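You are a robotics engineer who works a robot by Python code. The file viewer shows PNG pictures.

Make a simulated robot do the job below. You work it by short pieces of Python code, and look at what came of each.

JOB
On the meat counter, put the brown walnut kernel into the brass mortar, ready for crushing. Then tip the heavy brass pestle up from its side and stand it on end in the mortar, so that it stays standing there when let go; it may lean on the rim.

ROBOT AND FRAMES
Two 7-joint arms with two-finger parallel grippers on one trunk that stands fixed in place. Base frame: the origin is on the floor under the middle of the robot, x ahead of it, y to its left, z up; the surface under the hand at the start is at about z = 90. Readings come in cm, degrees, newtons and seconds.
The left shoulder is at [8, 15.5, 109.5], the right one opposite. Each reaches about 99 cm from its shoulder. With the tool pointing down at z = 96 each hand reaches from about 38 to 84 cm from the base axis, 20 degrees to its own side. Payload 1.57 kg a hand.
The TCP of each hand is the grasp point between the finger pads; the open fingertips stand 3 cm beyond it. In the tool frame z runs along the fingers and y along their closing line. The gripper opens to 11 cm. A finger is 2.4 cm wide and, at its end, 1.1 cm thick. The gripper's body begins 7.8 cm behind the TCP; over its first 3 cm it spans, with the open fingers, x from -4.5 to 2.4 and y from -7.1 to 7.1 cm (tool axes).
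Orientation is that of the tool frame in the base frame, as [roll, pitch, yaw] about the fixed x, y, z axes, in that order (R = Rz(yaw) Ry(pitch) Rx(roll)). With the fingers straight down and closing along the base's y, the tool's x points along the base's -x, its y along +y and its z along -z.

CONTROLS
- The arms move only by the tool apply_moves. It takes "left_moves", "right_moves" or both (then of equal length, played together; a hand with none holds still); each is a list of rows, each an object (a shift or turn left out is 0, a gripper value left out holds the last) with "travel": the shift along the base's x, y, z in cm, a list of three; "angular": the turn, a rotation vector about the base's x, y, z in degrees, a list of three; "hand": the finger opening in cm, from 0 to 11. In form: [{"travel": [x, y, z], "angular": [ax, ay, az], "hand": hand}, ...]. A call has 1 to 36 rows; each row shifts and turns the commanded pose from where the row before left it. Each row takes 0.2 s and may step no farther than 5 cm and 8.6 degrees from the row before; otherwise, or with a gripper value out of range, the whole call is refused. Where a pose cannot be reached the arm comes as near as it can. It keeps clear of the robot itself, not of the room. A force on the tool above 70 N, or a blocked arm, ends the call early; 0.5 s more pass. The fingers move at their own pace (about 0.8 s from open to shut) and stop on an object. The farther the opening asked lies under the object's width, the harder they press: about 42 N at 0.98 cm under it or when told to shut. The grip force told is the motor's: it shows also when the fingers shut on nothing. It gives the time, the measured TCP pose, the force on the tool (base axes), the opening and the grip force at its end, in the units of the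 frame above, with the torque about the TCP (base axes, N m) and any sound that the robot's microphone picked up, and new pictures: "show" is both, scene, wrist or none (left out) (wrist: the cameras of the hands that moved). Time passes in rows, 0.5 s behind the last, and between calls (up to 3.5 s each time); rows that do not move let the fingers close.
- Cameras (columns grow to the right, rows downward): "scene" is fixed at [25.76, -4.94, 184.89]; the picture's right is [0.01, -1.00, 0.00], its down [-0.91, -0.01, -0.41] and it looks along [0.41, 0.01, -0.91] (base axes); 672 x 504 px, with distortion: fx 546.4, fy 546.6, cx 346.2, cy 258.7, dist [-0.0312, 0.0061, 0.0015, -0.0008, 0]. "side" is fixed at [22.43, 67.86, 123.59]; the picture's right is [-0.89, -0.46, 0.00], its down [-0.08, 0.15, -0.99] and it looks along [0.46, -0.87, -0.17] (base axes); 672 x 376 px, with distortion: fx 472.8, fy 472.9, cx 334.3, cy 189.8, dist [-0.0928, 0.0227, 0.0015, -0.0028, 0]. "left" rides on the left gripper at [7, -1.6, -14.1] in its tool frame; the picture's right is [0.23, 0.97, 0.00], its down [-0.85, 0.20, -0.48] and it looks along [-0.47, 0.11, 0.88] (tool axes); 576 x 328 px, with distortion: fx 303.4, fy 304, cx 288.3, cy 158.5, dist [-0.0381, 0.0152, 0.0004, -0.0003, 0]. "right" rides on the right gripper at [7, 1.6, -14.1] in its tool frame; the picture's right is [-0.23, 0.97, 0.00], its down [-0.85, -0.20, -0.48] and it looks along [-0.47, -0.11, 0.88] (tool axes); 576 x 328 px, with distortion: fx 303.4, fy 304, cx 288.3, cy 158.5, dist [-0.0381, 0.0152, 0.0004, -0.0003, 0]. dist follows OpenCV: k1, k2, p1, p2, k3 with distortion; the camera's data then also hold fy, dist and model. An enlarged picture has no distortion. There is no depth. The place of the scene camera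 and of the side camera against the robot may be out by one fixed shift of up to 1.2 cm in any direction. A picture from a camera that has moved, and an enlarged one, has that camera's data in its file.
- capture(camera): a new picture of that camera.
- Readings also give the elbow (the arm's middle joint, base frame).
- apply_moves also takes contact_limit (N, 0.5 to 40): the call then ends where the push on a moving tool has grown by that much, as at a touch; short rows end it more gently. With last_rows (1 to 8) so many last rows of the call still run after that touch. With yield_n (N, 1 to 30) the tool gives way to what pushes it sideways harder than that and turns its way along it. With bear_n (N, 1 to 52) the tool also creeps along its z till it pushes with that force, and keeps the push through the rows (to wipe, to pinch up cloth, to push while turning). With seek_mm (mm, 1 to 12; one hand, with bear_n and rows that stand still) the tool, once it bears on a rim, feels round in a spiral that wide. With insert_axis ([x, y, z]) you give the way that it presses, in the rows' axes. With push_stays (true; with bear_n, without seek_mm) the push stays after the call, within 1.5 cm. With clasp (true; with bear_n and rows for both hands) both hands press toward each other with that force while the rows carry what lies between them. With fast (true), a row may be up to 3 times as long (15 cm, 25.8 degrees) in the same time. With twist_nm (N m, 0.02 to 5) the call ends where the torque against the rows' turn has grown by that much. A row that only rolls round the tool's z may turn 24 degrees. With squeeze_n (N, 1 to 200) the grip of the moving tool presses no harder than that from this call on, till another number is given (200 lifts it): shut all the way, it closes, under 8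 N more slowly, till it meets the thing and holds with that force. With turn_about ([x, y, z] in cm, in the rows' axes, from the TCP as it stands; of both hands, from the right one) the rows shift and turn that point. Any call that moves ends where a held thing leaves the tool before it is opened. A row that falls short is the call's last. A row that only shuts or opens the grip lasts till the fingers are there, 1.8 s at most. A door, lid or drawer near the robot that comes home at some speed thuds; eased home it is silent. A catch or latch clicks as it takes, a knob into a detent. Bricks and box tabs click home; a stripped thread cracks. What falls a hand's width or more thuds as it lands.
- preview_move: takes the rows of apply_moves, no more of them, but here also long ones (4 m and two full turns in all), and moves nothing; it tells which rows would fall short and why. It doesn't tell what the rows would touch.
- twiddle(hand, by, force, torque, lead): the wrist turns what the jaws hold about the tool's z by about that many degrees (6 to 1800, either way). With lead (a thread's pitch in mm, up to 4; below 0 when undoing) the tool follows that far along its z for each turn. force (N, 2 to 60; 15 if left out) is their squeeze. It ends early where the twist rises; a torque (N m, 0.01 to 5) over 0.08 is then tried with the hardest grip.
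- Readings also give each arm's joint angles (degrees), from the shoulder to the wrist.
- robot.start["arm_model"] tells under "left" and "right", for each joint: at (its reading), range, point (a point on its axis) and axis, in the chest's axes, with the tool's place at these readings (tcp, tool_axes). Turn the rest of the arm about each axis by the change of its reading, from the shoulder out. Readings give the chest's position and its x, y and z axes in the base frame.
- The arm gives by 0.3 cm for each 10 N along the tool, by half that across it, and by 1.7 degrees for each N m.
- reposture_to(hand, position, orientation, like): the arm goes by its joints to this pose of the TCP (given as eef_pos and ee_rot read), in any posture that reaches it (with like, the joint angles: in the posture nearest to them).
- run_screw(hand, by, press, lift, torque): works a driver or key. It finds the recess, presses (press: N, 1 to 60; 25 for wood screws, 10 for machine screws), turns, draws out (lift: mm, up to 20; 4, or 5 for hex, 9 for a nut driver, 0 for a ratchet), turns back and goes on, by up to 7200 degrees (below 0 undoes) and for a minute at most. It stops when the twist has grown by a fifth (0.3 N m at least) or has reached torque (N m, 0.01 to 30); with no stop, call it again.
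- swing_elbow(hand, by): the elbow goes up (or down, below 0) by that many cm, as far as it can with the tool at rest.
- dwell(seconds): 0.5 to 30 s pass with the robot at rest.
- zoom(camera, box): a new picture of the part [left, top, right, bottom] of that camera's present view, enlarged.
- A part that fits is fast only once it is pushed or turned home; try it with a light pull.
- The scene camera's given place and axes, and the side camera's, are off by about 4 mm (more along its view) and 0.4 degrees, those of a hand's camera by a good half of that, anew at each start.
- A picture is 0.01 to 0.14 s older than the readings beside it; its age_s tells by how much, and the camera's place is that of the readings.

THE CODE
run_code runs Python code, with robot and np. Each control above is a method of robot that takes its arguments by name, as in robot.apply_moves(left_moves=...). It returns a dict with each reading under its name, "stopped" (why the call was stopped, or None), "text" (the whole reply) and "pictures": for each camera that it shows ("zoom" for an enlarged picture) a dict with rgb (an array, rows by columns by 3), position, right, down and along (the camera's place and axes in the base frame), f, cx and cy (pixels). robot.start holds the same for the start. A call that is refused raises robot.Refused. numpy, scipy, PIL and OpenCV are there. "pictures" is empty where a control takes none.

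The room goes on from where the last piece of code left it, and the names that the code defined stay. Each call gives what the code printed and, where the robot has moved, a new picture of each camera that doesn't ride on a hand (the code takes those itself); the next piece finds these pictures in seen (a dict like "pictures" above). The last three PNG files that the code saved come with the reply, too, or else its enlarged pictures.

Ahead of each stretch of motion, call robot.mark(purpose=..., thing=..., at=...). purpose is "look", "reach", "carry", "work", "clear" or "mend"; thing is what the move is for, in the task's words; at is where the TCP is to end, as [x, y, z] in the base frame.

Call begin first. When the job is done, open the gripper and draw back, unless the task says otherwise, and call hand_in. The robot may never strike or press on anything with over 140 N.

Request:
begin()

```text
The code runs in /workdir/runs/start0.
clock: 0.0
left_eef_pos: [55.12, 21.62, 120.55]
left_ee_rot: [-180.0, 0.0, 180.0]
left_ft_force: [0.8, -0.6, 0.9]
left_torque: [0.0, 0.01, 0.02]
left_grip_width: 11.0
left_finger_force: 0.1
left_joint angles: [0.6, 11.7, 0.2, 87.0, -9.3, 81.2, 0.9]
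left_elbow: [19.8, 21.57, 146.79]
right_eef_pos: [47.33, -28.49, 123.96]
right_ee_rot: [179.8, 0.0, 179.9]
right_ft_force: [-0.2, -0.2, -0.2]
right_torque: [0.01, 0.0, -0.01]
right_grip_width: 10.99
right_finger_force: 0.1
right_joint angles: [8.2, 1.0, -1.4, 93.1, -9.0, 84.3, -8.8]
right_elbow: [12.49, -22.42, 147.58]
chest position: [8.28, -0.06, 109.42]
chest axes: [[1.0, -0.0004, -0.0027], [0.0004, 1.0, 0.0001], [0.0027, -0.0001, 1.0]]
at 0 s; pictures: scene, side
```

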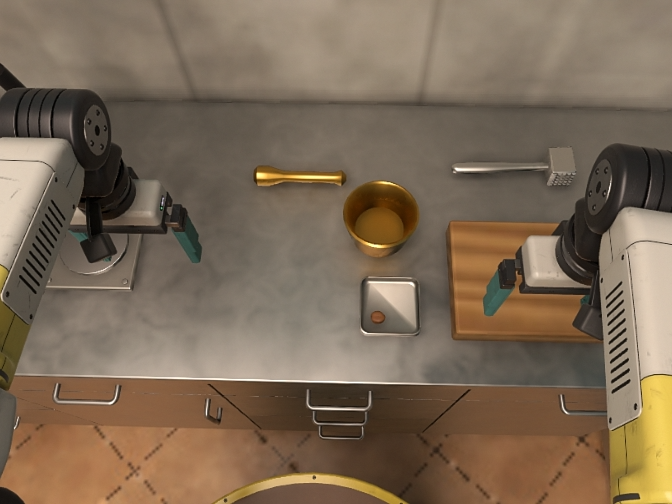

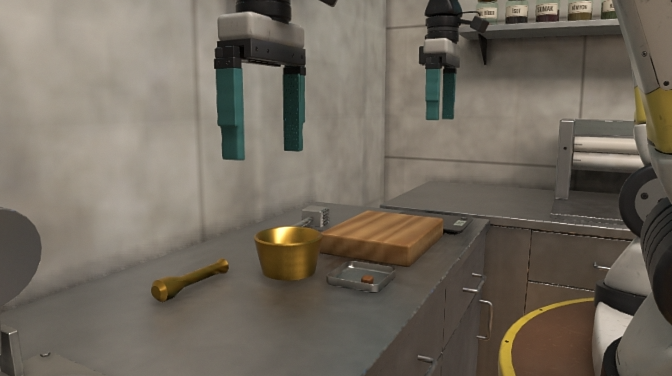

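```python
from PIL import Image
import cv2, os
print(robot.start.keys())
print({k:v for k,v in robot.start['pictures']['scene'].items() if k!='rgb'})
print(robot.start['arm_model'])
Z={}
def zoom(cam,box,name):
    r=robot.zoom(camera=cam,box=box)
    p=r['pictures']['zoom']; Z[name]=p
    Image.fromarray(p['rgb']).save(name+'.png')
    print(name,p['rgb'].shape,{k:v for k,v in p.items() if k!='rgb'})
    return p
zoom('scene',[240,130,360,220],'s_pestle')
zoom('scene',[320,170,440,260],'s_mortar')
zoom('scene',[335,265,445,348],'s_tray')
```

```text
dict_keys(['stopped', 'text', 'clock', 'left_eef_pos', 'left_ee_rot', 'left_ft_force', 'left_torque', 'left_grip_width', 'left_finger_force', 'left_joint angles', 'left_elbow', 'right_eef_pos', 'right_ee_rot', 'right_ft_force', 'right_torque', 'right_grip_width', 'right_finger_force', 'right_joint angles', 'right_elbow', 'chest position', 'chest axes', 'pictures', 'arm_model'])
{'position': array([ 25.76,  -4.94, 184.89]), 'right': array([ 0.0147, -0.9999,  0.    ]), 'down': array([-0.9141, -0.0134, -0.4054]), 'along': array([ 0.4053,  0.006 , -0.9142]), 'f': 546.4, 'cx': 346.2, 'cy': 258.7, 'fy': 546.6, 'dist': array([-0.0312,  0.0061,  0.0015, -0.0008,  0.    ]), 'model': 'radial', 'age_s': 0.103}
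{'left': {'at': [0.64, 11.72, 0.15, 86.97, -9.31, 81.24, 0.9], 'range': [[-129.0, 129.0], [-84.0, 118.0], [-147.0, 147.0], [2.0, 147.0], [-164.0, 164.0], [-115.0, 115.0], [-172.0, 172.0]], 'point': [[-0.25, 13.12, -14.78], [-0.29, 15.51, 0.03], [2.07, 17.38, 11.41], [11.35, 21.63, 37.18], [22.93, 22.07, 39.29], [46.32, 21.69, 35.8], [46.35, 21.69, 28.8]], 'axis': [[-0.0026, 0.1594, 0.9872], [-0.0107, 0.9871, -0.1594], [-0.2006, -0.1583, -0.9668], [-0.0081, 0.9871, -0.16], [-0.9889, 0.0159, 0.1479], [0.016, 0.9999, -0.0001], [-0.0044, 0.0001, 1.0]], 'slides': [False, False, False, False, False, False, False], 'tcp': [46.42, 21.69, 11.5], 'tool_axes': [[-1.0, 0.0003, -0.0044], [0.0004, 1.0, -0.0001], [0.0044, -0.0001, -1.0]]}, 'right': {'at': [8.21, 1.04, -1.36, 93.12, -9.05, 84.27, -8.77], 'range': [[-129.0, 129.0], [-84.0, 118.0], [-147.0, 147.0], [2.0, 147.0], [-164.0, 164.0], [-115.0, 115.0], [-172.0, 172.0]], 'point': [[-0.25, -13.1, -14.77], [-0.29, -15.49, 0.03], [-0.11, -17.39, 11.64], [4.11, -22.45, 38.57], [15.33, -24.8, 41.3], [38.59, -28.4, 39.04], [38.62, -28.4, 32.04]], 'axis': [[0.0026, 0.1592, -0.9872], [0.1424, 0.9771, 0.1579], [0.0154, -0.1617, 0.9867], [0.1659, 0.9736, 0.157], [0.9837, -0.1522, -0.0955], [0.1529, 0.9882, 0.0005], [0.0043, -0.0002, -1.0]], 'slides': [False, False, False, False, False, False, False], 'tcp': [38.7, -28.41, 14.74], 'tool_axes': [[-1.0, 0.0004, -0.0043], [0.0004, 1.0, -0.0002], [0.0043, -0.0002, -1.0]]}}
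s_pestle (506, 672, 3) {'position': array([ 25.76,  -4.94, 184.89]), 'right': array([ 0.0147, -0.9999,  0.    ]), 'down': array([-0.9141, -0.0134, -0.4054]), 'along': array([ 0.4053,  0.006 , -0.9142]), 'f': 3049.4, 'cx': 594.4, 'cy': 721.3, 'age_s': 0.103}
s_mortar (506, 672, 3) {'position': array([ 25.76,  -4.94, 184.89]), 'right': array([ 0.0147, -0.9999,  0.    ]), 'down': array([-0.9141, -0.0134, -0.4054]), 'along': array([ 0.4053,  0.006 , -0.9142]), 'f': 3053.6, 'cx': 146.2, 'cy': 497.7, 'age_s': 0.103}
s_tray (506, 672, 3) {'position': array([ 25.76,  -4.94, 184.89]), 'right': array([ 0.0147, -0.9999,  0.    ]), 'down': array([-0.9141, -0.0134, -0.4054]), 'along': array([ 0.4053,  0.006 , -0.9142]), 'f': 3327.4, 'cx': 68.5, 'cy': -38.6, 'age_s': 0.103}
at 0 s; pictures: s_pestle.png, s_mortar.png, s_tray.png
```

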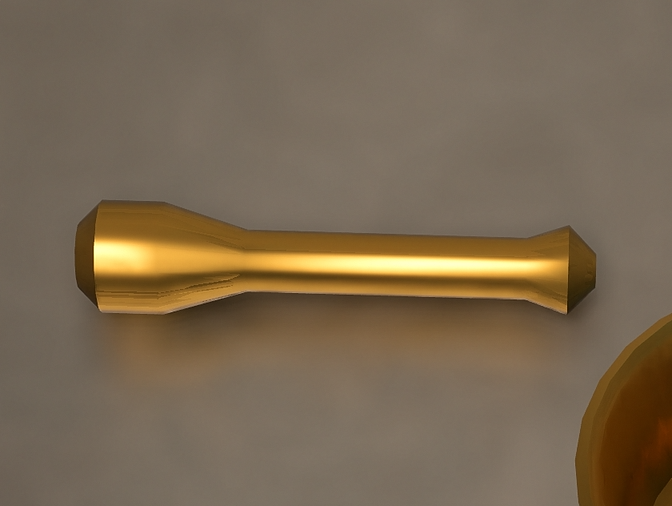

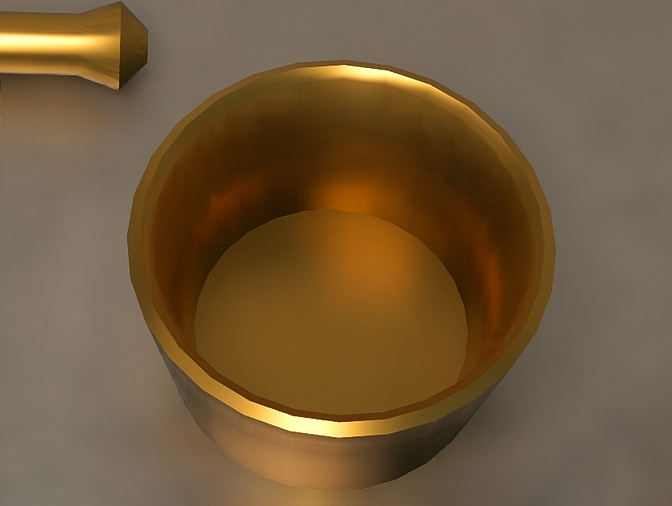

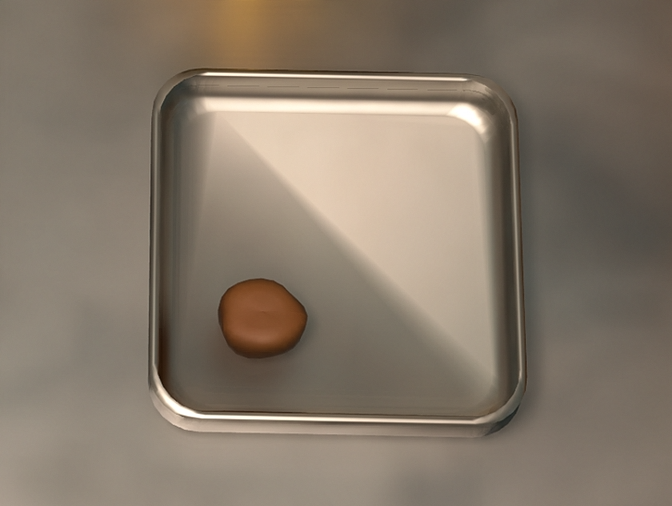

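```python
zoom('side',[140,245,245,310],'d_pestle')
zoom('side',[235,215,345,290],'d_mortar')
zoom('side',[315,245,415,305],'d_tray')
```

```text
d_pestle (378, 672, 3) {'position': array([ 22.43,  67.86, 123.59]), 'right': array([-0.8855, -0.4646,  0.    ]), 'down': array([-0.0793,  0.1511, -0.9853]), 'along': array([ 0.4578, -0.8725, -0.1706]), 'f': 2672.0, 'cx': 1147.3, 'cy': -313.0, 'age_s': 0.091}
d_mortar (378, 672, 3) {'position': array([ 22.43,  67.86, 123.59]), 'right': array([-0.8855, -0.4646,  0.    ]), 'down': array([-0.0793,  0.1511, -0.9853]), 'along': array([ 0.4578, -0.8725, -0.1706]), 'f': 2362.2, 'cx': 558.3, 'cy': -125.9, 'age_s': 0.091}
d_tray (378, 672, 3) {'position': array([ 22.43,  67.86, 123.59]), 'right': array([-0.8855, -0.4646,  0.    ]), 'down': array([-0.0793,  0.1511, -0.9853]), 'along': array([ 0.4578, -0.8725, -0.1706]), 'f': 2930.9, 'cx': 143.3, 'cy': -342.2, 'age_s': 0.091}
at 0 s; pictures: d_pestle.png, d_mortar.png, d_tray.png
```

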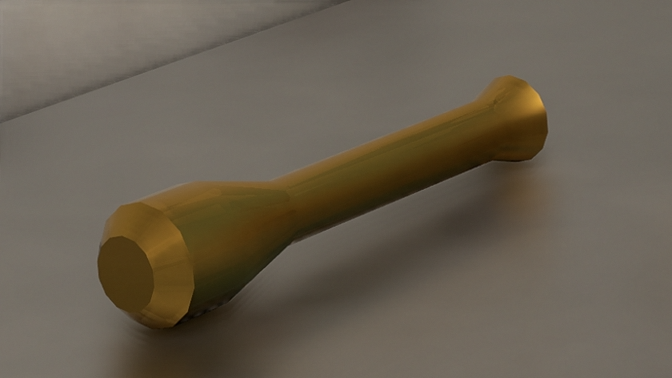

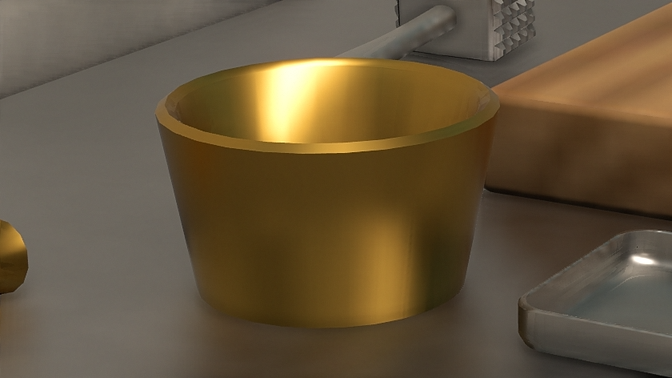

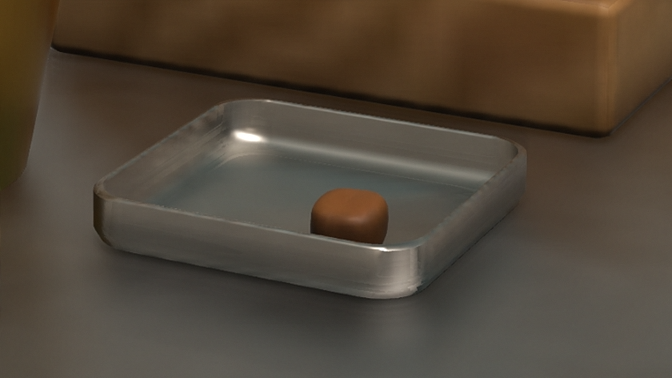

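```python
def cap(cam,name):
    r=robot.capture(camera=cam)
    p=r['pictures'][cam]; Z[name]=p
    Image.fromarray(p['rgb']).save(name+'.png')
    print(name,p['rgb'].shape,{k:v for k,v in p.items() if k!='rgb'})
    return p
cap('left','l0');cap('right','r0')
```

```text
l0 (328, 576, 3) {'position': array([ 48.16,  19.96, 134.75]), 'right': array([-2.255e-01,  9.742e-01, -2.000e-04]), 'down': array([0.8555, 0.1981, 0.4783]), 'along': array([ 0.466 ,  0.1078, -0.8781]), 'f': 303.4, 'cx': 288.3, 'cy': 158.5, 'fy': 304.0, 'dist': array([-0.0381,  0.0152,  0.0004, -0.0003,  0.    ]), 'model': 'radial', 'age_s': 0.107}
r0 (328, 576, 3) {'position': array([ 40.27, -26.84, 138.07]), 'right': array([2.269e-01, 9.740e-01, 6.000e-04]), 'down': array([ 0.8545, -0.1993,  0.4798]), 'along': array([ 0.4673, -0.1084, -0.8774]), 'f': 303.4, 'cx': 288.3, 'cy': 158.5, 'fy': 304.0, 'dist': array([-0.0381,  0.0152,  0.0004, -0.0003,  0.    ]), 'model': 'radial', 'age_s': 0.099}
at 0 s; pictures: l0.png, r0.png
```

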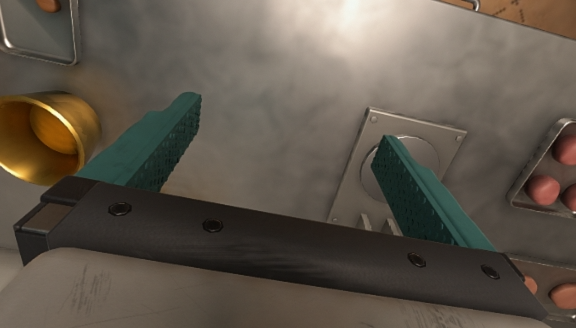

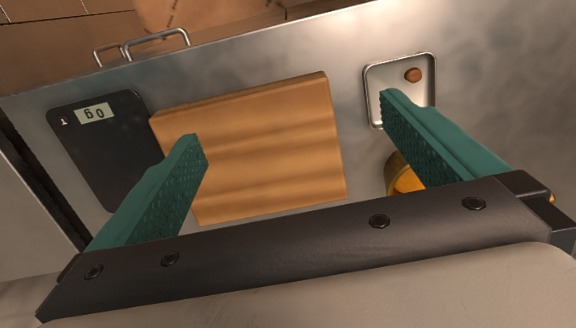

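```python
def ray(p,u,v):
    if 'dist' in p and p['dist'] is not None:
        K=np.array([[p['f'],0,p['cx']],[0,p.get('fy',p['f']),p['cy']],[0,0,1.]])
        x,y=cv2.undistortPoints(np.array([[[u,v]]],float),K,np.array(p['dist'],float))[0,0]
    else:
        x,y=(u-p['cx'])/p['f'],(v-p['cy'])/p['f']
    d=x*np.array(p['right'])+y*np.array(p['down'])+np.array(p['along'])
    return np.array(p['position'],float),d/np.linalg.norm(d)
def onz(p,u,v,z):
    o,d=ray(p,u,v); return o+d*(z-o[2])/d[2]
def tri(*obs):
    A=np.zeros((3,3));b=np.zeros(3);rs=[]
    for p,u,v in obs:
        o,d=ray(p,u,v);M=np.eye(3)-np.outer(d,d);A+=M;b+=M@o;rs.append((o,M))
    X=np.linalg.solve(A,b)
    return X.round(2),[round(float(np.linalg.norm(M@(X-o))),2) for o,M in rs]
def proj(p,X):
    X=np.atleast_2d(np.array(X,float))-p['position']
    c=np.stack([X@p['right'],X@p['down'],X@p['along']],1)
    K=np.array([[p['f'],0,p['cx']],[0,p.get('fy',p['f']),p['cy']],[0,0,1.]])
    return cv2.projectPoints(c,np.zeros(3),np.zeros(3),K,np.array(p.get('dist',np.zeros(5)),float))[0][:,0]
print('kernel',tri((Z['s_tray'],262,318),(Z['d_tray'],349,220)),tri((Z['s_tray'],262,318),(Z['d_tray'],349,220),(Z['r0'],413,75)))
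print('pestle head',tri((Z['s_pestle'],78,256),(Z['d_pestle'],125,273)))
print('pestle head ring',tri((Z['s_pestle'],100,256),(Z['d_pestle'],146,265)))
print('pestle knob',tri((Z['s_pestle'],569,270),(Z['d_pestle'],517,118)))
zoom('right',[345,35,465,135],'r_tray')
zoom('left',[0,80,130,195],'l_mortar')
zoom('left',[0,0,120,70],'l_tray')
```

```text
kernel (array([ 56.04, -10.1 ,  91.55]), [0.24, 0.24]) (array([ 55.85, -10.29,  91.32]), [0.12, 0.54, 0.59])
pestle head (array([84.94, 14.49, 92.33]), [0.28, 0.28])
pestle head ring (array([84.95, 13.7 , 92.3 ]), [0.26, 0.26])
pestle knob (array([84.89, -3.04, 91.88]), [0.27, 0.27])
r_tray (326, 576, 3) {'position': array([ 40.27, -26.84, 138.07]), 'right': array([2.269e-01, 9.740e-01, 6.000e-04]), 'down': array([ 0.8545, -0.1993,  0.4798]), 'along': array([ 0.4673, -0.1084, -0.8774]), 'f': 971.9, 'cx': -90.9, 'cy': 401.7, 'age_s': 0.099}
l_mortar (326, 576, 3) {'position': array([ 48.16,  19.96, 134.75]), 'right': array([-2.255e-01,  9.742e-01, -2.000e-04]), 'down': array([0.8555, 0.1981, 0.4783]), 'along': array([ 0.466 ,  0.1078, -0.8781]), 'f': 843.3, 'cx': 859.5, 'cy': 223.2, 'age_s': 0.107}
l_tray (326, 576, 3) {'position': array([ 48.16,  19.96, 134.75]), 'right': array([-2.255e-01,  9.742e-01, -2.000e-04]), 'down': array([0.8555, 0.1981, 0.4783]), 'along': array([ 0.466 ,  0.1078, -0.8781]), 'f': 1362.6, 'cx': 1333.5, 'cy': 728.3, 'age_s': 0.107}
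at 0 s; pictures: r_tray.png, l_mortar.png, l_tray.png
```

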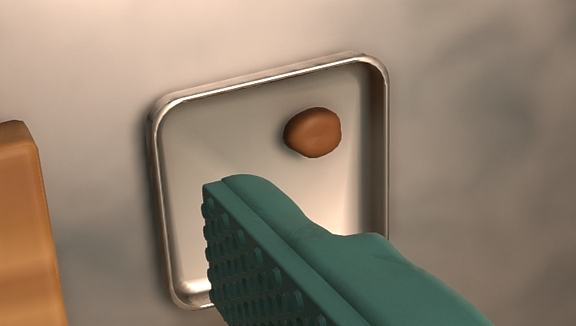

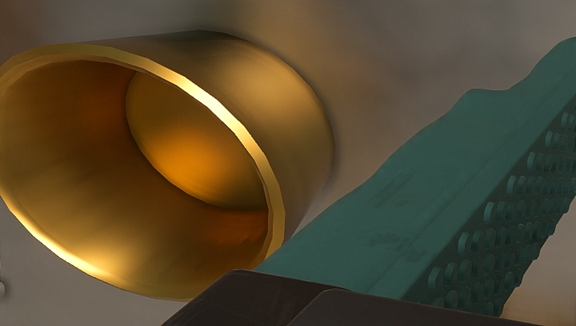

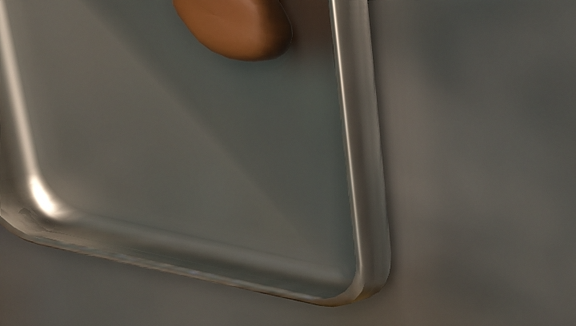

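```python
from scipy.optimize import least_squares
def fitc(obs,x0):
    def res(x):
        r=[]
        for n,pts in obs:
            for u,v in pts:
                P=onz(Z[n],u,v,x[2]); r.append(np.hypot(P[0]-x[0],P[1]-x[1])-x[3])
        return r
    s=least_squares(res,x0); return s.x.round(2),np.round(s.fun,2)
srim=[(127,247),(133,199),(153,155),(185,116),(227,86),(277,67),(331,60),(386,64),(437,81),(483,109),(520,146),(545,190),(556,238),(552,287),(533,334),(499,375),(160,343),(135,297)]
drim=[(155,113),(163,128),(190,140),(237,149),(303,154),(372,151),(431,142),(476,129),(500,108),(493,91),(465,75),(420,63),(330,57),(250,63),(180,83)]
print(fitc([('s_mortar',srim),('d_mortar',drim)],[73,-10,98,6.5]))
for z in (96,97,98,99):
    for n,pts in (('s_mortar',srim),('d_mortar',drim)):
        P=np.array([onz(Z[n],u,v,z)[:2] for u,v in pts])
        s=least_squares(lambda x:np.hypot(*(P-x[:2]).T)-x[2],[73,-10,6]);print(z,n,s.x.round(2),np.abs(s.fun).max().round(2))
sfl=[(195,320),(203,284),(222,253),(250,229),(286,214),(325,209),(363,213),(400,227),(432,251),(455,281),(467,315),(467,350)]
for z in (90.5,91,91.5,92):
    P=np.array([onz(Z['s_mortar'],u,v,z)[:2] for u,v in sfl])
    s=least_squares(lambda x:np.hypot(*(P-x[:2]).T)-x[2],[73,-10,6]);print('floor',z,s.x.round(2),np.abs(s.fun).max().round(2))
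sb=[(213,443),(243,467),(283,484),(327,490),(372,487),(412,471),(445,447)]
db=[(200,294),(215,309),(250,320),(305,327),(365,325),(415,315),(452,300),(465,283)]
print('base',fitc([('s_mortar',sb),('d_mortar',db)],[73,-10,90,5]))
zoom('scene',[160,200,240,280],'s_lf');zoom('side',[200,90,330,170],'d_lf');zoom('scene',[460,255,540,330],'s_rf')
```

```text
(array([ 73.69, -10.41,  98.03,   7.  ]), array([-0.18, -0.27, -0.36, -0.4 , -0.42, -0.43, -0.43, -0.34, -0.28,
       -0.2 , -0.09,  0.  ,  0.07,  0.11,  0.14,  0.13, -0.03, -0.07,
        0.29,  0.45,  0.45,  0.34,  0.3 ,  0.16,  0.03, -0.01, -0.28,
       -0.43, -0.29,  0.13,  0.58,  0.79,  0.52]))
96 s_mortar [ 74.51 -10.67   7.07] 0.08
96 d_mortar [ 78.18 -16.48   7.79] 0.34
97 s_mortar [ 73.97 -10.61   6.99] 0.08
97 d_mortar [ 76.16 -13.42   7.51] 0.33
98 s_mortar [ 73.42 -10.55   6.91] 0.08
98 d_mortar [ 74.14 -10.37   7.23] 0.31
99 s_mortar [ 72.87 -10.48   6.83] 0.08
99 d_mortar [72.12 -7.31  6.95] 0.3
floor 90.5 [ 74.11 -10.63   4.75] 0.04
floor 91 [ 73.86 -10.6    4.73] 0.04
floor 91.5 [ 73.6  -10.57   4.7 ] 0.04
floor 92 [ 73.35 -10.54   4.68] 0.04
base (array([ 73.85, -10.4 ,  90.62,   5.81]), array([-0.1 ,  0.02,  0.09,  0.11,  0.18,  0.13,  0.07, -0.11,  0.07,
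        0.03,  0.06,  0.05, -0.07, -0.14, -0.39]))
s_lf (506, 672, 3) {'position': array([ 25.76,  -4.94, 184.89]), 'right': array([ 0.0147, -0.9999,  0.    ]), 'down': array([-0.9141, -0.0134, -0.4054]), 'along': array([ 0.4053,  0.006 , -0.9142]), 'f': 3439.0, 'cx': 1258.3, 'cy': 371.4, 'age_s': 0.103}
d_lf (378, 672, 3) {'position': array([ 22.43,  67.86, 123.59]), 'right': array([-0.8855, -0.4646,  0.    ]), 'down': array([-0.0793,  0.1511, -0.9853]), 'along': array([ 0.4578, -0.8725, -0.1706]), 'f': 2200.5, 'cx': 661.2, 'cy': 469.6, 'age_s': 0.091}
s_rf (506, 672, 3) {'position': array([ 25.76,  -4.94, 184.89]), 'right': array([ 0.0147, -0.9999,  0.    ]), 'down': array([-0.9141, -0.0134, -0.4054]), 'along': array([ 0.4053,  0.006 , -0.9142]), 'f': 3669.8, 'cx': -701.1, 'cy': 25.3, 'age_s': 0.103}
at 0 s; pictures: s_lf.png, d_lf.png, s_rf.png
```

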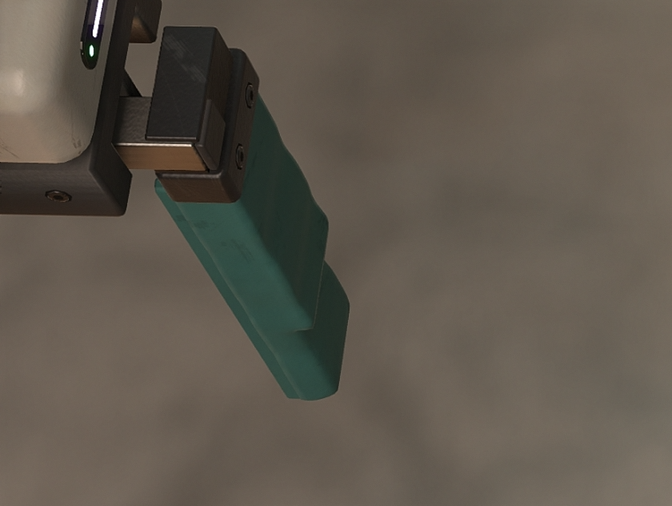

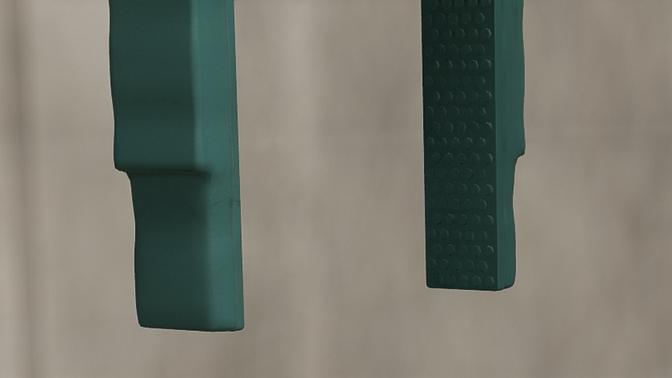

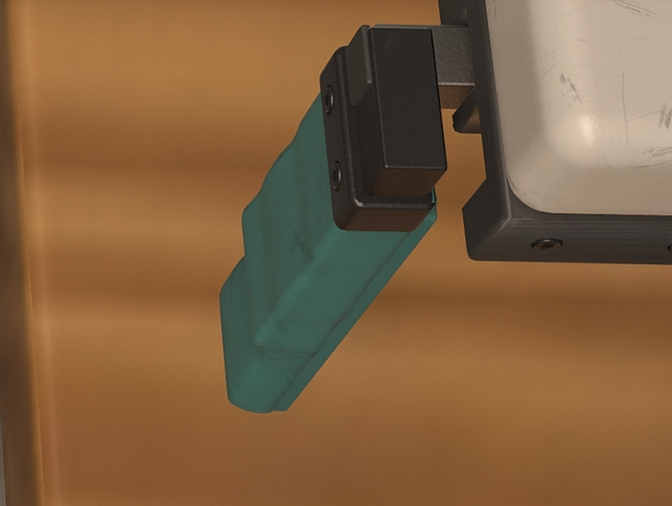

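```python
def off(n,u,v,X):
    o,d=ray(Z[n],u,v);X=np.array(X,float);e=(X-o)-d*((X-o)@d);print(n,proj(Z[n],X).round(0),(u,v),'true-ray',e.round(2))
off('s_lf',288,398,[53.92,16.12,117.55])
off('s_rf',288,410,[46.13,-22.99,120.96])
off('d_lf',498,291,[53.92,16.12,117.55])
off('d_lf',427,288,[56.32,16.12,117.55])
off('d_lf',244,330,[53.92,27.12,117.55])
print(tri((Z['s_lf'],288,398),(Z['d_lf'],498,291)))
off('r_tray',203,184,[46.13,-22.99,120.96])
print('kernel',tri((Z['s_tray'],262,318),(Z['r_tray'],312,132)),tri((Z['d_tray'],349,220),(Z['r_tray'],312,132)),tri((Z['l_tray'],231,8),(Z['r_tray'],312,132)))
for z in (90.5,91,91.5):
    print(z,onz(Z['s_tray'],262,318,z).round(2),onz(Z['r_tray'],312,132,z).round(2),onz(Z['l_tray'],231,8,z).round(2),onz(Z['d_tray'],349,220,z).round(2))
print('tray rim')
for z in (91.5,92,92.5):
    print(z,[onz(Z['s_tray'],u,v,z)[:2].round(2) for u,v in ((155,250),(519,250),(335,74),(335,418))])
    print(z,[onz(Z['r_tray'],u,v,z)[:2].round(2) for u,v in ((387,160),(160,200),(260,77))])
    print(z,[onz(Z['l_tray'],u,v,z)[:2].round(2) for u,v in ((345,120),(170,276))])
    print(z,[onz(Z['d_tray'],u,v,z)[:2].round(2) for u,v in ((240,225),(390,119),(160,145),(470,198))])
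print('kernel outline',[onz(Z['s_tray'],u,v,91.2)[:2].round(2) for u,v in ((218,318),(307,318),(260,278),(260,358))])
print('pestle')
for u,v in ((76,256),(100,200),(100,312),(165,202),(165,314),(247,229),(247,292),(527,238),(527,299),(569,225),(567,314),(596,252),(596,288)):
    print(u,v,onz(Z['s_pestle'],u,v,92.0).round(2))
```

```text
s_lf [[287. 431.]] (288, 398) true-ray [-0.65  0.   -0.28]
s_rf [[310. 441.]] (288, 410) true-ray [-0.55 -0.37 -0.08]
d_lf [[522. 311.]] (498, 291) true-ray [-0.57 -0.3  -0.56]
d_lf [[448. 307.]] (427, 288) true-ray [-0.51 -0.28 -0.54]
d_lf [[275. 353.]] (244, 330) true-ray [-0.57 -0.38 -0.55]
(array([ 54.58,  16.11, 118.03]), [0.1, 0.1])
r_tray [[193. 179.]] (203, 184) true-ray [-0.1  -0.14 -0.07]
kernel (array([ 55.9 , -10.23,  90.3 ]), [0.29, 0.29]) (array([ 55.85, -10.4 ,  91.31]), [0.56, 0.56]) (array([ 55.6 , -10.46,  90.86]), [0.17, 0.17])
90.5 [ 56.14 -10.22  90.5 ] [ 55.54 -10.33  90.5 ] [ 55.84 -10.77  90.5 ] [ 57.44 -12.76  90.5 ]
91 [ 55.98 -10.19  91.  ] [ 55.38 -10.5   91.  ] [ 55.75 -10.42  91.  ] [ 56.91 -11.54  91.  ]
91.5 [ 55.81 -10.17  91.5 ] [ 55.22 -10.68  91.5 ] [ 55.67 -10.07  91.5 ] [ 56.38 -10.32  91.5 ]
tray rim
91.5 [array([57.87, -7.02]), array([ 58.03, -17.78]), array([ 63.56, -12.44]), array([ 52.82, -12.25])]
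91.5 [array([57.39, -7.21]), array([ 56.89, -18.05]), array([ 52.11, -12.93])]
91.5 [array([57.97, -7.28]), array([ 63.79, -12.99])]
91.5 [array([59.14, -8.4 ]), array([ 58.97, -19.63]), array([ 64.61, -13.71]), array([ 53.82, -13.82])]
92 [array([57.7 , -7.01]), array([ 57.85, -17.71]), array([ 63.35, -12.4 ]), array([ 52.68, -12.21])]
92 [array([57.21, -7.42]), array([ 56.71, -18.14]), array([ 51.98, -13.08])]
92 [array([57.86, -6.96]), array([ 63.61, -12.61])]
92 [array([58.56, -7.21]), array([ 58.4 , -18.27]), array([ 63.96, -12.44]), array([ 53.33, -12.54])]
92.5 [array([57.52, -7.  ]), array([ 57.68, -17.64]), array([ 63.15, -12.36]), array([ 52.53, -12.17])]
92.5 [array([57.03, -7.63]), array([ 56.53, -18.24]), array([ 51.85, -13.23])]
92.5 [array([57.75, -6.65]), array([ 63.43, -12.23])]
92.5 [array([57.99, -6.03]), array([ 57.83, -16.9 ]), array([ 63.3 , -11.17]), array([ 52.84, -11.27])]
kernel outline [array([55.89, -8.89]), array([ 55.93, -11.51]), array([ 57.15, -10.13]), array([ 54.69, -10.11])]
pestle
76 256 [84.86 14.46 92.  ]
100 200 [87.24 13.79 92.  ]
100 312 [82.55 13.42 92.  ]
165 202 [87.19 11.45 92.  ]
165 314 [82.5  11.11 92.  ]
247 229 [86.08  8.42 92.  ]
247 292 [83.45  8.26 92.  ]
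527 238 [85.85 -1.64 92.  ]
527 299 [83.31 -1.7  92.  ]
569 225 [86.42 -3.13 92.  ]
567 314 [82.71 -3.13 92.  ]
596 252 [85.3  -4.12 92.  ]
596 288 [83.8  -4.14 92.  ]
at 0 s; pictures: none, as the robot has not moved
```

```python
from scipy.spatial.transform import Rotation as Rot, Slerp
from scipy.interpolate import PchipInterpolator
S=dict(robot.start)
def pose(h): return np.array(S[h+'_eef_pos'],float),Rot.from_euler('xyz',S[h+'_ee_rot'],degrees=True)
RD=Rot.from_matrix(np.diag([-1.,1,-1]))
def rv(ax,a): return Rot.from_euler(ax,a,degrees=True)
def longrows(h,wps):
    p,R=pose(h);rows=[]
    for q,Q in wps:
        rows.append({'travel':[float(t) for t in np.array(q)-p],'angular':[float(t) for t in (Q*R.inv()).as_rotvec(degrees=True)]});p,R=np.array(q,float),Q
    return rows
def show(r,h):
    for k in ('eef_pos','ee_rot','ft_force','torque','grip_width','finger_force','joint angles','elbow'): print(k,r.get(h+'_'+k),end='; ')
    print('stopped',r['stopped'],'clock',r['clock'])
Rk=rv('z',90)*RD
print(robot.preview_move(right_moves=longrows('right',[([55.5,-10.45,100],Rk),([55.5,-10.45,93.5],Rk),([58,-10.45,104],Rk),([73,-12.7,104],Rk),([73,-12.7,94.5],Rk)]))['text'])
for a,L in ((0,0),(0,8),(0,12),(10,10),(10,14),(15,12),(15,16),(20,15)):
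    Rg=rv('y',-L)*rv('x',a)*rv('z',90)*RD
    z=Rg.apply([0,0,1]);g=np.array([84.2,4.5,91.85]);t=g-1.8*z
    Rf=rv('x',-90)*Rg;tf=np.array([73,-9,101])-1.8*Rf.apply([0,0,1])
    print(a,L,z.round(2),robot.preview_move(left_moves=longrows('left',[(t-7*z,Rg),(t,Rg),(t+[-4,0,12],Rg),(tf+[0,0,10],Rf),(tf,Rf)]))['text'])
```

```text
every row is in reach
0 0 [ 0.  0. -1.] left hand would fall short: row 1, 2, 3 (row 1: the arm is stretched; short by 5.9 cm and 13.0 degrees; another posture of the arm reaches the last pose)
0 8 [ 0.14  0.   -0.99] every row is in reach
0 12 [ 0.21  0.   -0.98] every row is in reach
10 10 [ 0.17  0.17 -0.97] every row is in reach
10 14 [ 0.24  0.17 -0.96] every row is in reach
15 12 [ 0.2   0.26 -0.94] every row is in reach
15 16 [ 0.27  0.26 -0.93] every row is in reach
20 15 [ 0.24  0.34 -0.91] every row is in reach
at 0 s; pictures: scene, side
```

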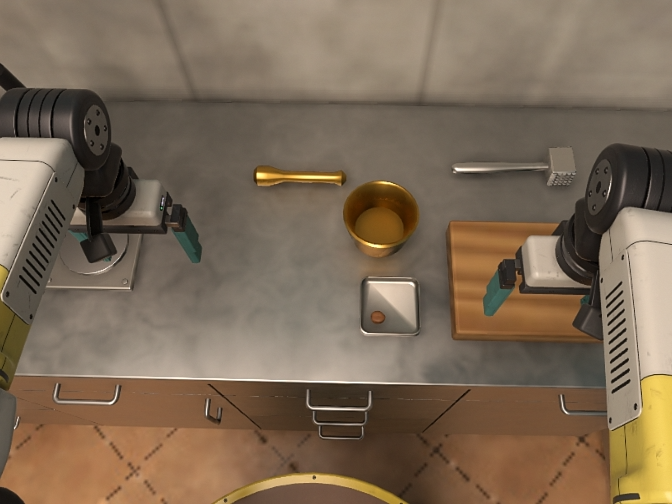

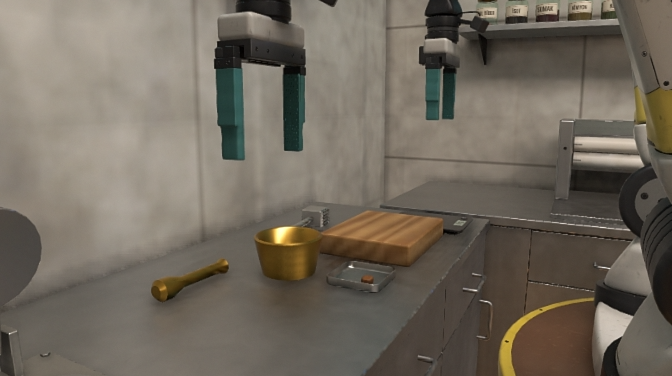

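```python
def path(h,wps,v=3.6,w=7.5,hand=None,nmin=2,start=None):
    p,R=start or pose(h)
    P=[p]+[np.array(q,float) for q,_ in wps];Rs=[R]+[Q for _,Q in wps]
    c=[0]
    for i in range(1,len(P)): c.append(c[-1]+max(np.linalg.norm(P[i]-P[i-1])/v,np.degrees((Rs[i]*Rs[i-1].inv()).magnitude())/w,1e-3))
    f=PchipInterpolator(c,np.array(P));sl=Slerp(c,Rot.concatenate(Rs))
    n=max(nmin,int(np.ceil(c[-1]+1.2)))
    while True:
        wt=np.ones(n)
        if n>=3: wt[0]=.5;wt[-1]=.35
        if n>=6: wt[-2]=.75
        s=np.clip(np.r_[0,np.cumsum(wt)]/wt.sum()*c[-1],0,c[-1])
        X=f(s);Q=sl(s)
        rows=[{'travel':[float(t) for t in X[i+1]-X[i]],'angular':[float(t) for t in (Q[i+1]*Q[i].inv()).as_rotvec(degrees=True)]} for i in range(n)]
        if all(np.linalg.norm(r['travel'])<4.9 and np.linalg.norm(r['angular'])<8.5 for r in rows): break
        n+=1
    if hand is not None:
        for r in rows: r['hand']=hand
    return rows
def go(h,rows,**kw):
    r=robot.apply_moves(**{h+'_moves':rows},**kw);S.update(r);show(r,h)
    if r['stopped'] or 'sound' in r['text']: print(r['text'])
    return r
robot.mark(purpose='reach',thing='walnut kernel',at=[55.5,-10.45,93.5])
r=go('right',path('right',[([54.8,-12,105],rv('z',78)*RD),([55.5,-10.45,97.5],Rk)],hand=3.5))
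print(r['text'])
cap('right','r1');zoom('right',[190,40,400,190],'r1z');zoom('side',[305,225,425,305],'d1')
```

```text
eef_pos [55.32, -10.44, 97.47]; ee_rot [-179.9, -0.1, -90.2]; ft_force [0.2, 1.2, 0.0]; torque [-0.01, -0.04, -0.02]; grip_width 3.51; finger_force 0.1; joint angles [1.7, 26.0, 12.6, 110.2, -20.1, 47.4, -66.0]; elbow [28.64, -20.7, 142.72]; stopped None clock 3.9
clock: 3.9
left_eef_pos: [55.1, 21.65, 120.63]
left_ee_rot: [-180.0, 0.0, 180.0]
left_ft_force: [-0.2, 0.0, -0.1]
left_torque: [-0.02, 0.01, -0.02]
left_grip_width: 11.0
left_finger_force: 0.2
left_joint angles: [0.6, 11.7, 0.2, 87.0, -9.3, 81.3, 0.9]
left_elbow: [19.77, 21.68, 146.68]
right_eef_pos: [55.32, -10.44, 97.47]
right_ee_rot: [-179.9, -0.1, -90.2]
right_ft_force: [0.2, 1.2, 0.0]
right_torque: [-0.01, -0.04, -0.02]
right_grip_width: 3.51
right_finger_force: 0.1
right_joint angles: [1.7, 26.0, 12.6, 110.2, -20.1, 47.4, -66.0]
right_elbow: [28.64, -20.7, 142.72]
right joints allow a turn about the tool's z of: [310.0, -140.0]
chest position: [8.33, -0.02, 109.41]
chest axes: [[1.0, 0.0, -0.0031], [0.0, 1.0, -0.0002], [0.0031, 0.0002, 1.0]]
r1 (328, 576, 3) {'position': array([ 53.62, -17.41, 111.59]), 'right': array([-0.9727,  0.2323, -0.0018]), 'down': array([0.2031, 0.8545, 0.478 ]), 'along': array([ 0.1126,  0.4645, -0.8784]), 'f': 303.4, 'cx': 288.3, 'cy': 158.5, 'fy': 304.0, 'dist': array([-0.0381,  0.0152,  0.0004, -0.0003,  0.    ]), 'model': 'radial', 'age_s': 0.118}
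r1z (326, 576, 3) {'position': array([ 53.62, -17.41, 111.59]), 'right': array([-0.9727,  0.2323, -0.0018]), 'down': array([0.2031, 0.8545, 0.478 ]), 'along': array([ 0.1126,  0.4645, -0.8784]), 'f': 655.0, 'cx': 273.2, 'cy': 258.1, 'age_s': 0.118}
d1 (378, 672, 3) {'position': array([ 22.43,  67.86, 123.59]), 'right': array([-0.8855, -0.4646,  0.    ]), 'down': array([-0.0793,  0.1511, -0.9853]), 'along': array([ 0.4578, -0.8725, -0.1706]), 'f': 2205.2, 'cx': 190.4, 'cy': -164.4, 'age_s': 0.109}
at 4 s; pictures: scene, side, r1.png, r1z.png, d1.png
```

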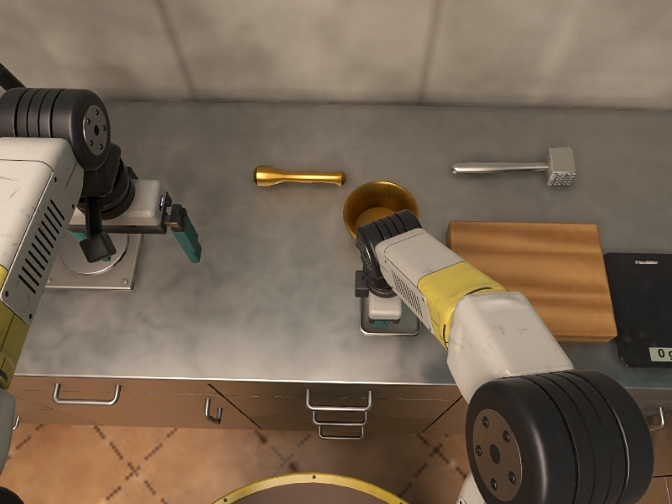

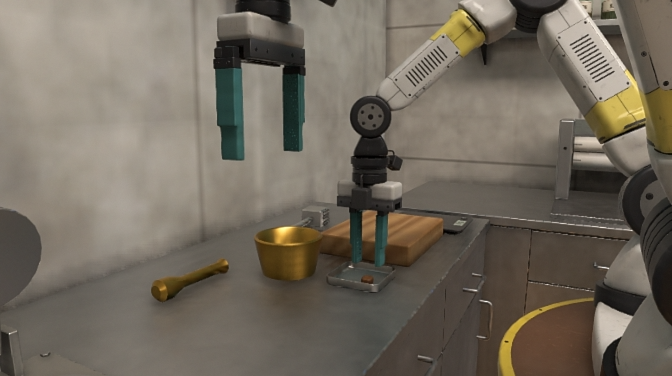

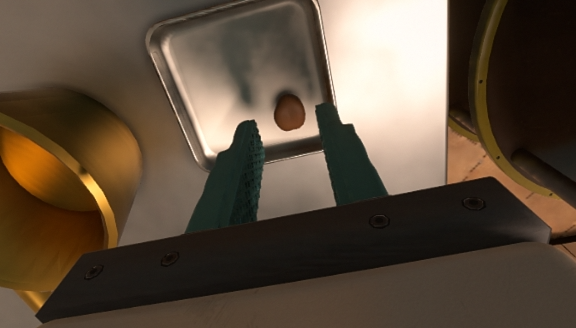

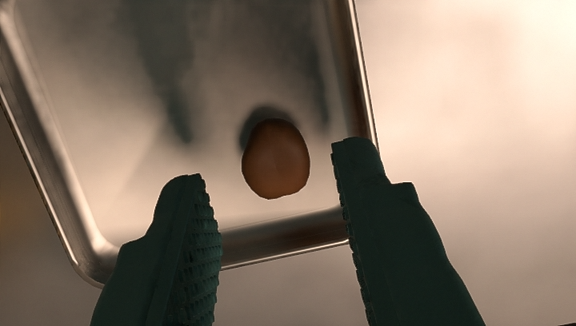

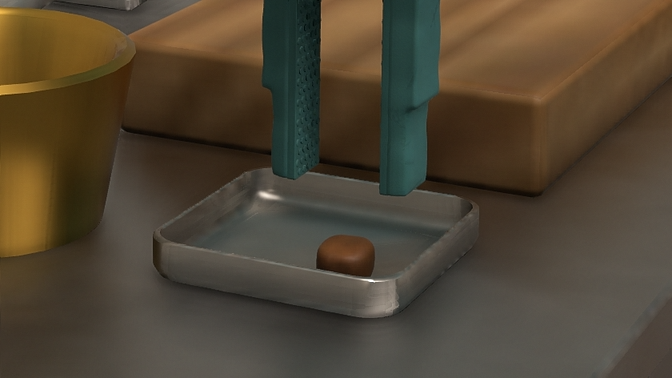

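```python
off('r1z',331,143,[55.32-1.755,-11.64,94.47]);off('r1z',201,174,[55.32+1.755,-11.64,94.47])
off('d1',380,193,[55.32-1.755,-9.24,94.47]);off('d1',296,179,[55.32+1.755,-9.24,94.47])
def corr(n,d=(-0.6,-0.25,-0.55)):
    p=dict(Z[n]);p['position']=np.array(p['position'])+d;return p
print(tri((Z['r1z'],276,159),(corr('d1'),346,258)),tri((Z['r1z'],276,159),(Z['r_tray'],312,132)),tri((Z['r1z'],276,159),(Z['l_tray'],231,8)))
for z in (90.6,90.9,91.2):
    print(z,[onz(Z['r1z'],u,v,z)[:2].round(2) for u,v in ((276,159),(241,166),(310,158),(270,118),(276,198))])
for z in (91.5,91.8):
    print('rim',z,[onz(Z['r1z'],u,v,z)[:2].round(2) for u,v in ((364,100),(373,100),(290,252))])
print('side: kernel top', proj(corr('d1'),[[55.5,-10.45,z] for z in (90,90.5,91,91.5,92)]).round(0))
zoom('right',[255,80,335,140],'r1zz');zoom('side',[340,255,400,295],'d1z')
```

```text
r1z [[326. 137.]] (331, 143) true-ray [ 0.1  -0.17 -0.06]
r1z [[201. 166.]] (201, 174) true-ray [-0.06 -0.2  -0.08]
d1 [[401. 207.]] (380, 193) true-ray [-0.82 -0.16 -0.5 ]
d1 [[319. 193.]] (296, 179) true-ray [-0.92 -0.23 -0.53]
(array([ 55.41, -10.13,  91.16]), [0.13, 0.13]) (array([ 55.26, -10.47,  91.44]), [0.17, 0.17]) (array([ 55.49, -10.21,  91.3 ]), [0.21, 0.21])
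90.6 [array([55.34, -9.99]), array([ 56.55, -10.02]), array([54.21, -9.76]), array([ 55.2, -11.4]), array([55.66, -8.6 ])]
90.9 [array([ 55.31, -10.09]), array([ 56.51, -10.12]), array([54.21, -9.87]), array([ 55.18, -11.49]), array([55.63, -8.73])]
91.2 [array([ 55.29, -10.2 ]), array([ 56.46, -10.23]), array([54.2 , -9.98]), array([ 55.16, -11.58]), array([55.61, -8.85])]
rim 91.5 [array([ 52.18, -11.54]), array([ 51.91, -11.48]), array([55.57, -6.89])]
rim 91.8 [array([ 52.2 , -11.63]), array([ 51.94, -11.56]), array([55.54, -7.04])]
side: kernel top [[350. 283.]
 [350. 271.]
 [350. 259.]
 [350. 248.]
 [351. 236.]]
r1zz (326, 576, 3) {'position': array([ 53.62, -17.41, 111.59]), 'right': array([-0.9727,  0.2323, -0.0018]), 'down': array([0.2031, 0.8545, 0.478 ]), 'along': array([ 0.1126,  0.4645, -0.8784]), 'f': 1644.4, 'cx': 251.3, 'cy': 426.4, 'age_s': 0.118}
d1z (378, 672, 3) {'position': array([ 22.43,  67.86, 123.59]), 'right': array([-0.8855, -0.4646,  0.    ]), 'down': array([-0.0793,  0.1511, -0.9853]), 'along': array([ 0.4578, -0.8725, -0.1706]), 'f': 4405.7, 'cx': 0.8, 'cy': -608.2, 'age_s': 0.109}
at 4 s; pictures: r1zz.png, d1z.png
```

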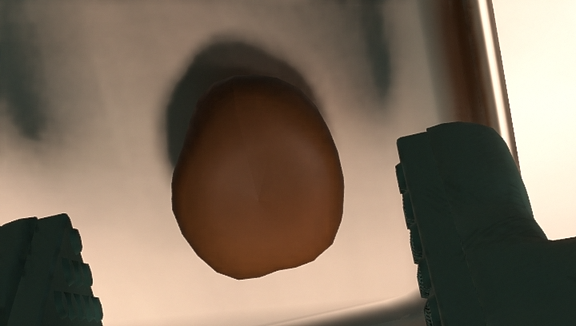

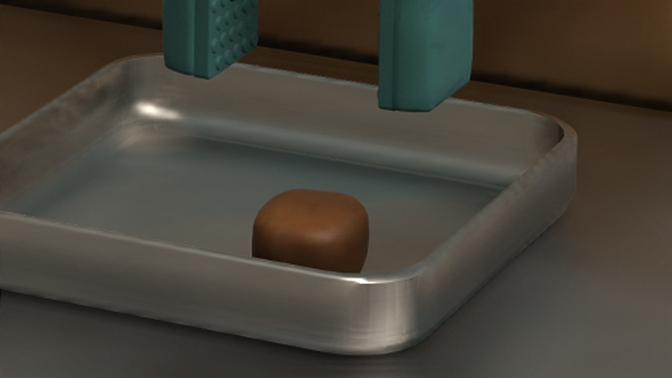

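```python
robot.mark(purpose='reach',thing='walnut kernel',at=[55.45,-10.25,93.6])
r=go('right',path('right',[([55.45,-10.25,93.6],Rk)],v=1.5),contact_limit=5)
if not r['stopped']:
    r=go('right',[{'hand':0}],squeeze_n=10)
zoom('right',[190,40,400,190],'r2z');zoom('side',[330,245,410,300],'d2')
```

```text
eef_pos [55.55, -10.22, 93.6]; ee_rot [-179.8, -0.1, -89.7]; ft_force [0.5, 0.2, -0.1]; torque [0.01, 0.03, 0.02]; grip_width 3.51; finger_force 0.1; joint angles [1.0, 29.9, 11.4, 111.4, -22.2, 42.5, -64.4]; elbow [30.98, -20.28, 141.28]; stopped None clock 5.8
eef_pos [55.49, -10.13, 93.72]; ee_rot [179.8, -0.1, -89.9]; ft_force [-0.1, -0.3, -0.6]; torque [-0.02, -0.01, 0.02]; grip_width 2.18; finger_force 6.8; joint angles [0.9, 30.0, 11.4, 111.2, -22.1, 42.9, -64.4]; elbow [30.93, -20.42, 141.06]; stopped None clock 7.4
r2z (326, 576, 3) {'position': array([ 53.82, -17.02, 107.73]), 'right': array([-0.9744,  0.2248,  0.001 ]), 'down': array([0.1981, 0.857 , 0.4756]), 'along': array([ 0.1061,  0.4636, -0.8797]), 'f': 655.0, 'cx': 273.2, 'cy': 258.1, 'age_s': 0.087}
d2 (378, 672, 3) {'position': array([ 22.43,  67.86, 123.59]), 'right': array([-0.8855, -0.4646,  0.    ]), 'down': array([-0.0793,  0.1511, -0.9853]), 'along': array([ 0.4578, -0.8725, -0.1706]), 'f': 3199.8, 'cx': 91.9, 'cy': -373.6, 'age_s': 0.112}
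at 7 s; pictures: scene, side, r2z.png, d2.png
```

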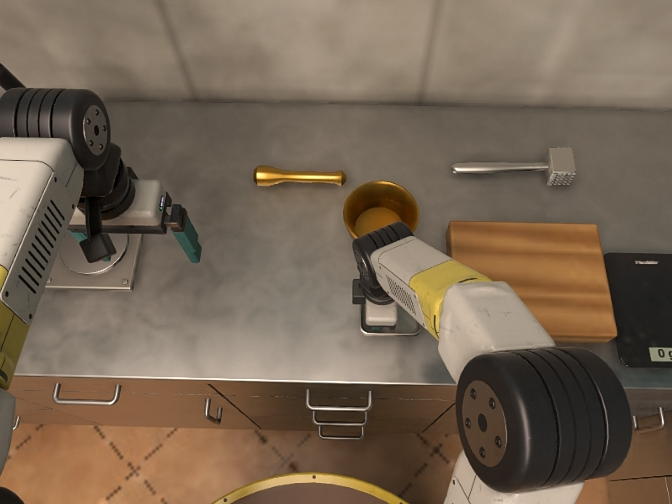

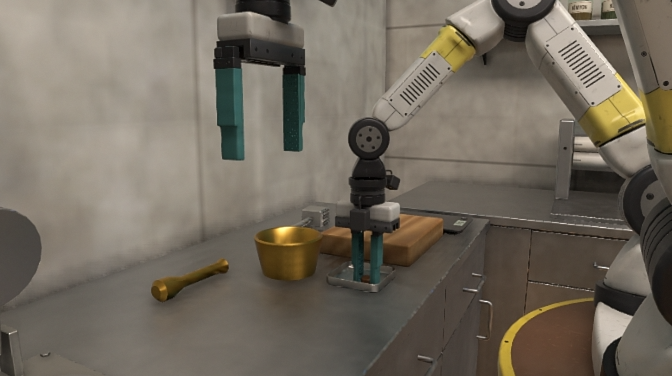

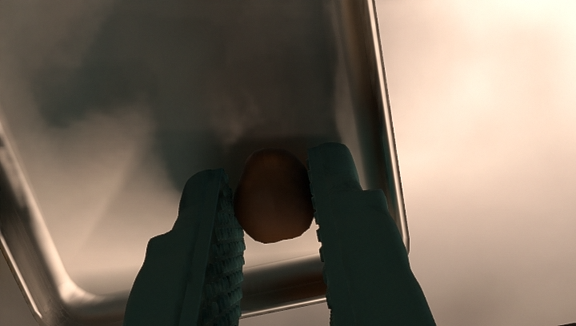

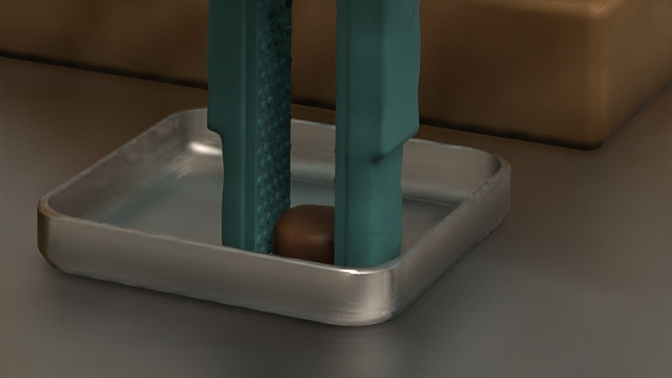

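```python
robot.mark(purpose='carry',thing='walnut kernel',at=[73.0,-12.7,94.8])
r=go('right',path('right',[([55.9,-10.2,98.5],Rk),([62,-11.2,104],Rk),([70.5,-12.4,104.2],Rk),([73,-12.7,102],Rk)]))
cap('right','r3');zoom('right',[150,10,440,200],'r3z');zoom('side',[235,195,345,290],'d3')
```

```text
eef_pos [73.05, -12.66, 101.85]; ee_rot [-179.8, 0.3, -89.7]; ft_force [-0.2, 0.7, 0.8]; torque [0.01, 0.03, -0.02]; grip_width 2.18; finger_force 6.3; joint angles [2.0, 46.3, 13.0, 64.4, -19.2, 71.8, -76.8]; elbow [38.84, -19.49, 133.47]; stopped None clock 9.8
r3 (328, 576, 3) {'position': array([ 71.34, -19.83, 115.93]), 'right': array([-0.9749,  0.2229, -0.0026]), 'down': array([0.1936, 0.8526, 0.4853]), 'along': array([ 0.1104,  0.4725, -0.8744]), 'f': 303.4, 'cx': 288.3, 'cy': 158.5, 'fy': 304.0, 'dist': array([-0.0381,  0.0152,  0.0004, -0.0003,  0.    ]), 'model': 'radial', 'age_s': 0.089}
r3z (326, 576, 3) {'position': array([ 71.34, -19.83, 115.93]), 'right': array([-0.9749,  0.2229, -0.0026]), 'down': array([0.1936, 0.8526, 0.4853]), 'along': array([ 0.1104,  0.4725, -0.8744]), 'f': 514.6, 'cx': 276.1, 'cy': 255.5, 'age_s': 0.089}
d3 (378, 672, 3) {'position': array([ 22.43,  67.86, 123.59]), 'right': array([-0.8855, -0.4646,  0.    ]), 'down': array([-0.0793,  0.1511, -0.9853]), 'along': array([ 0.4578, -0.8725, -0.1706]), 'f': 1868.7, 'cx': 511.8, 'cy': -20.7, 'age_s': 0.113}
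at 10 s; pictures: scene, side, r3.png, r3z.png, d3.png
```

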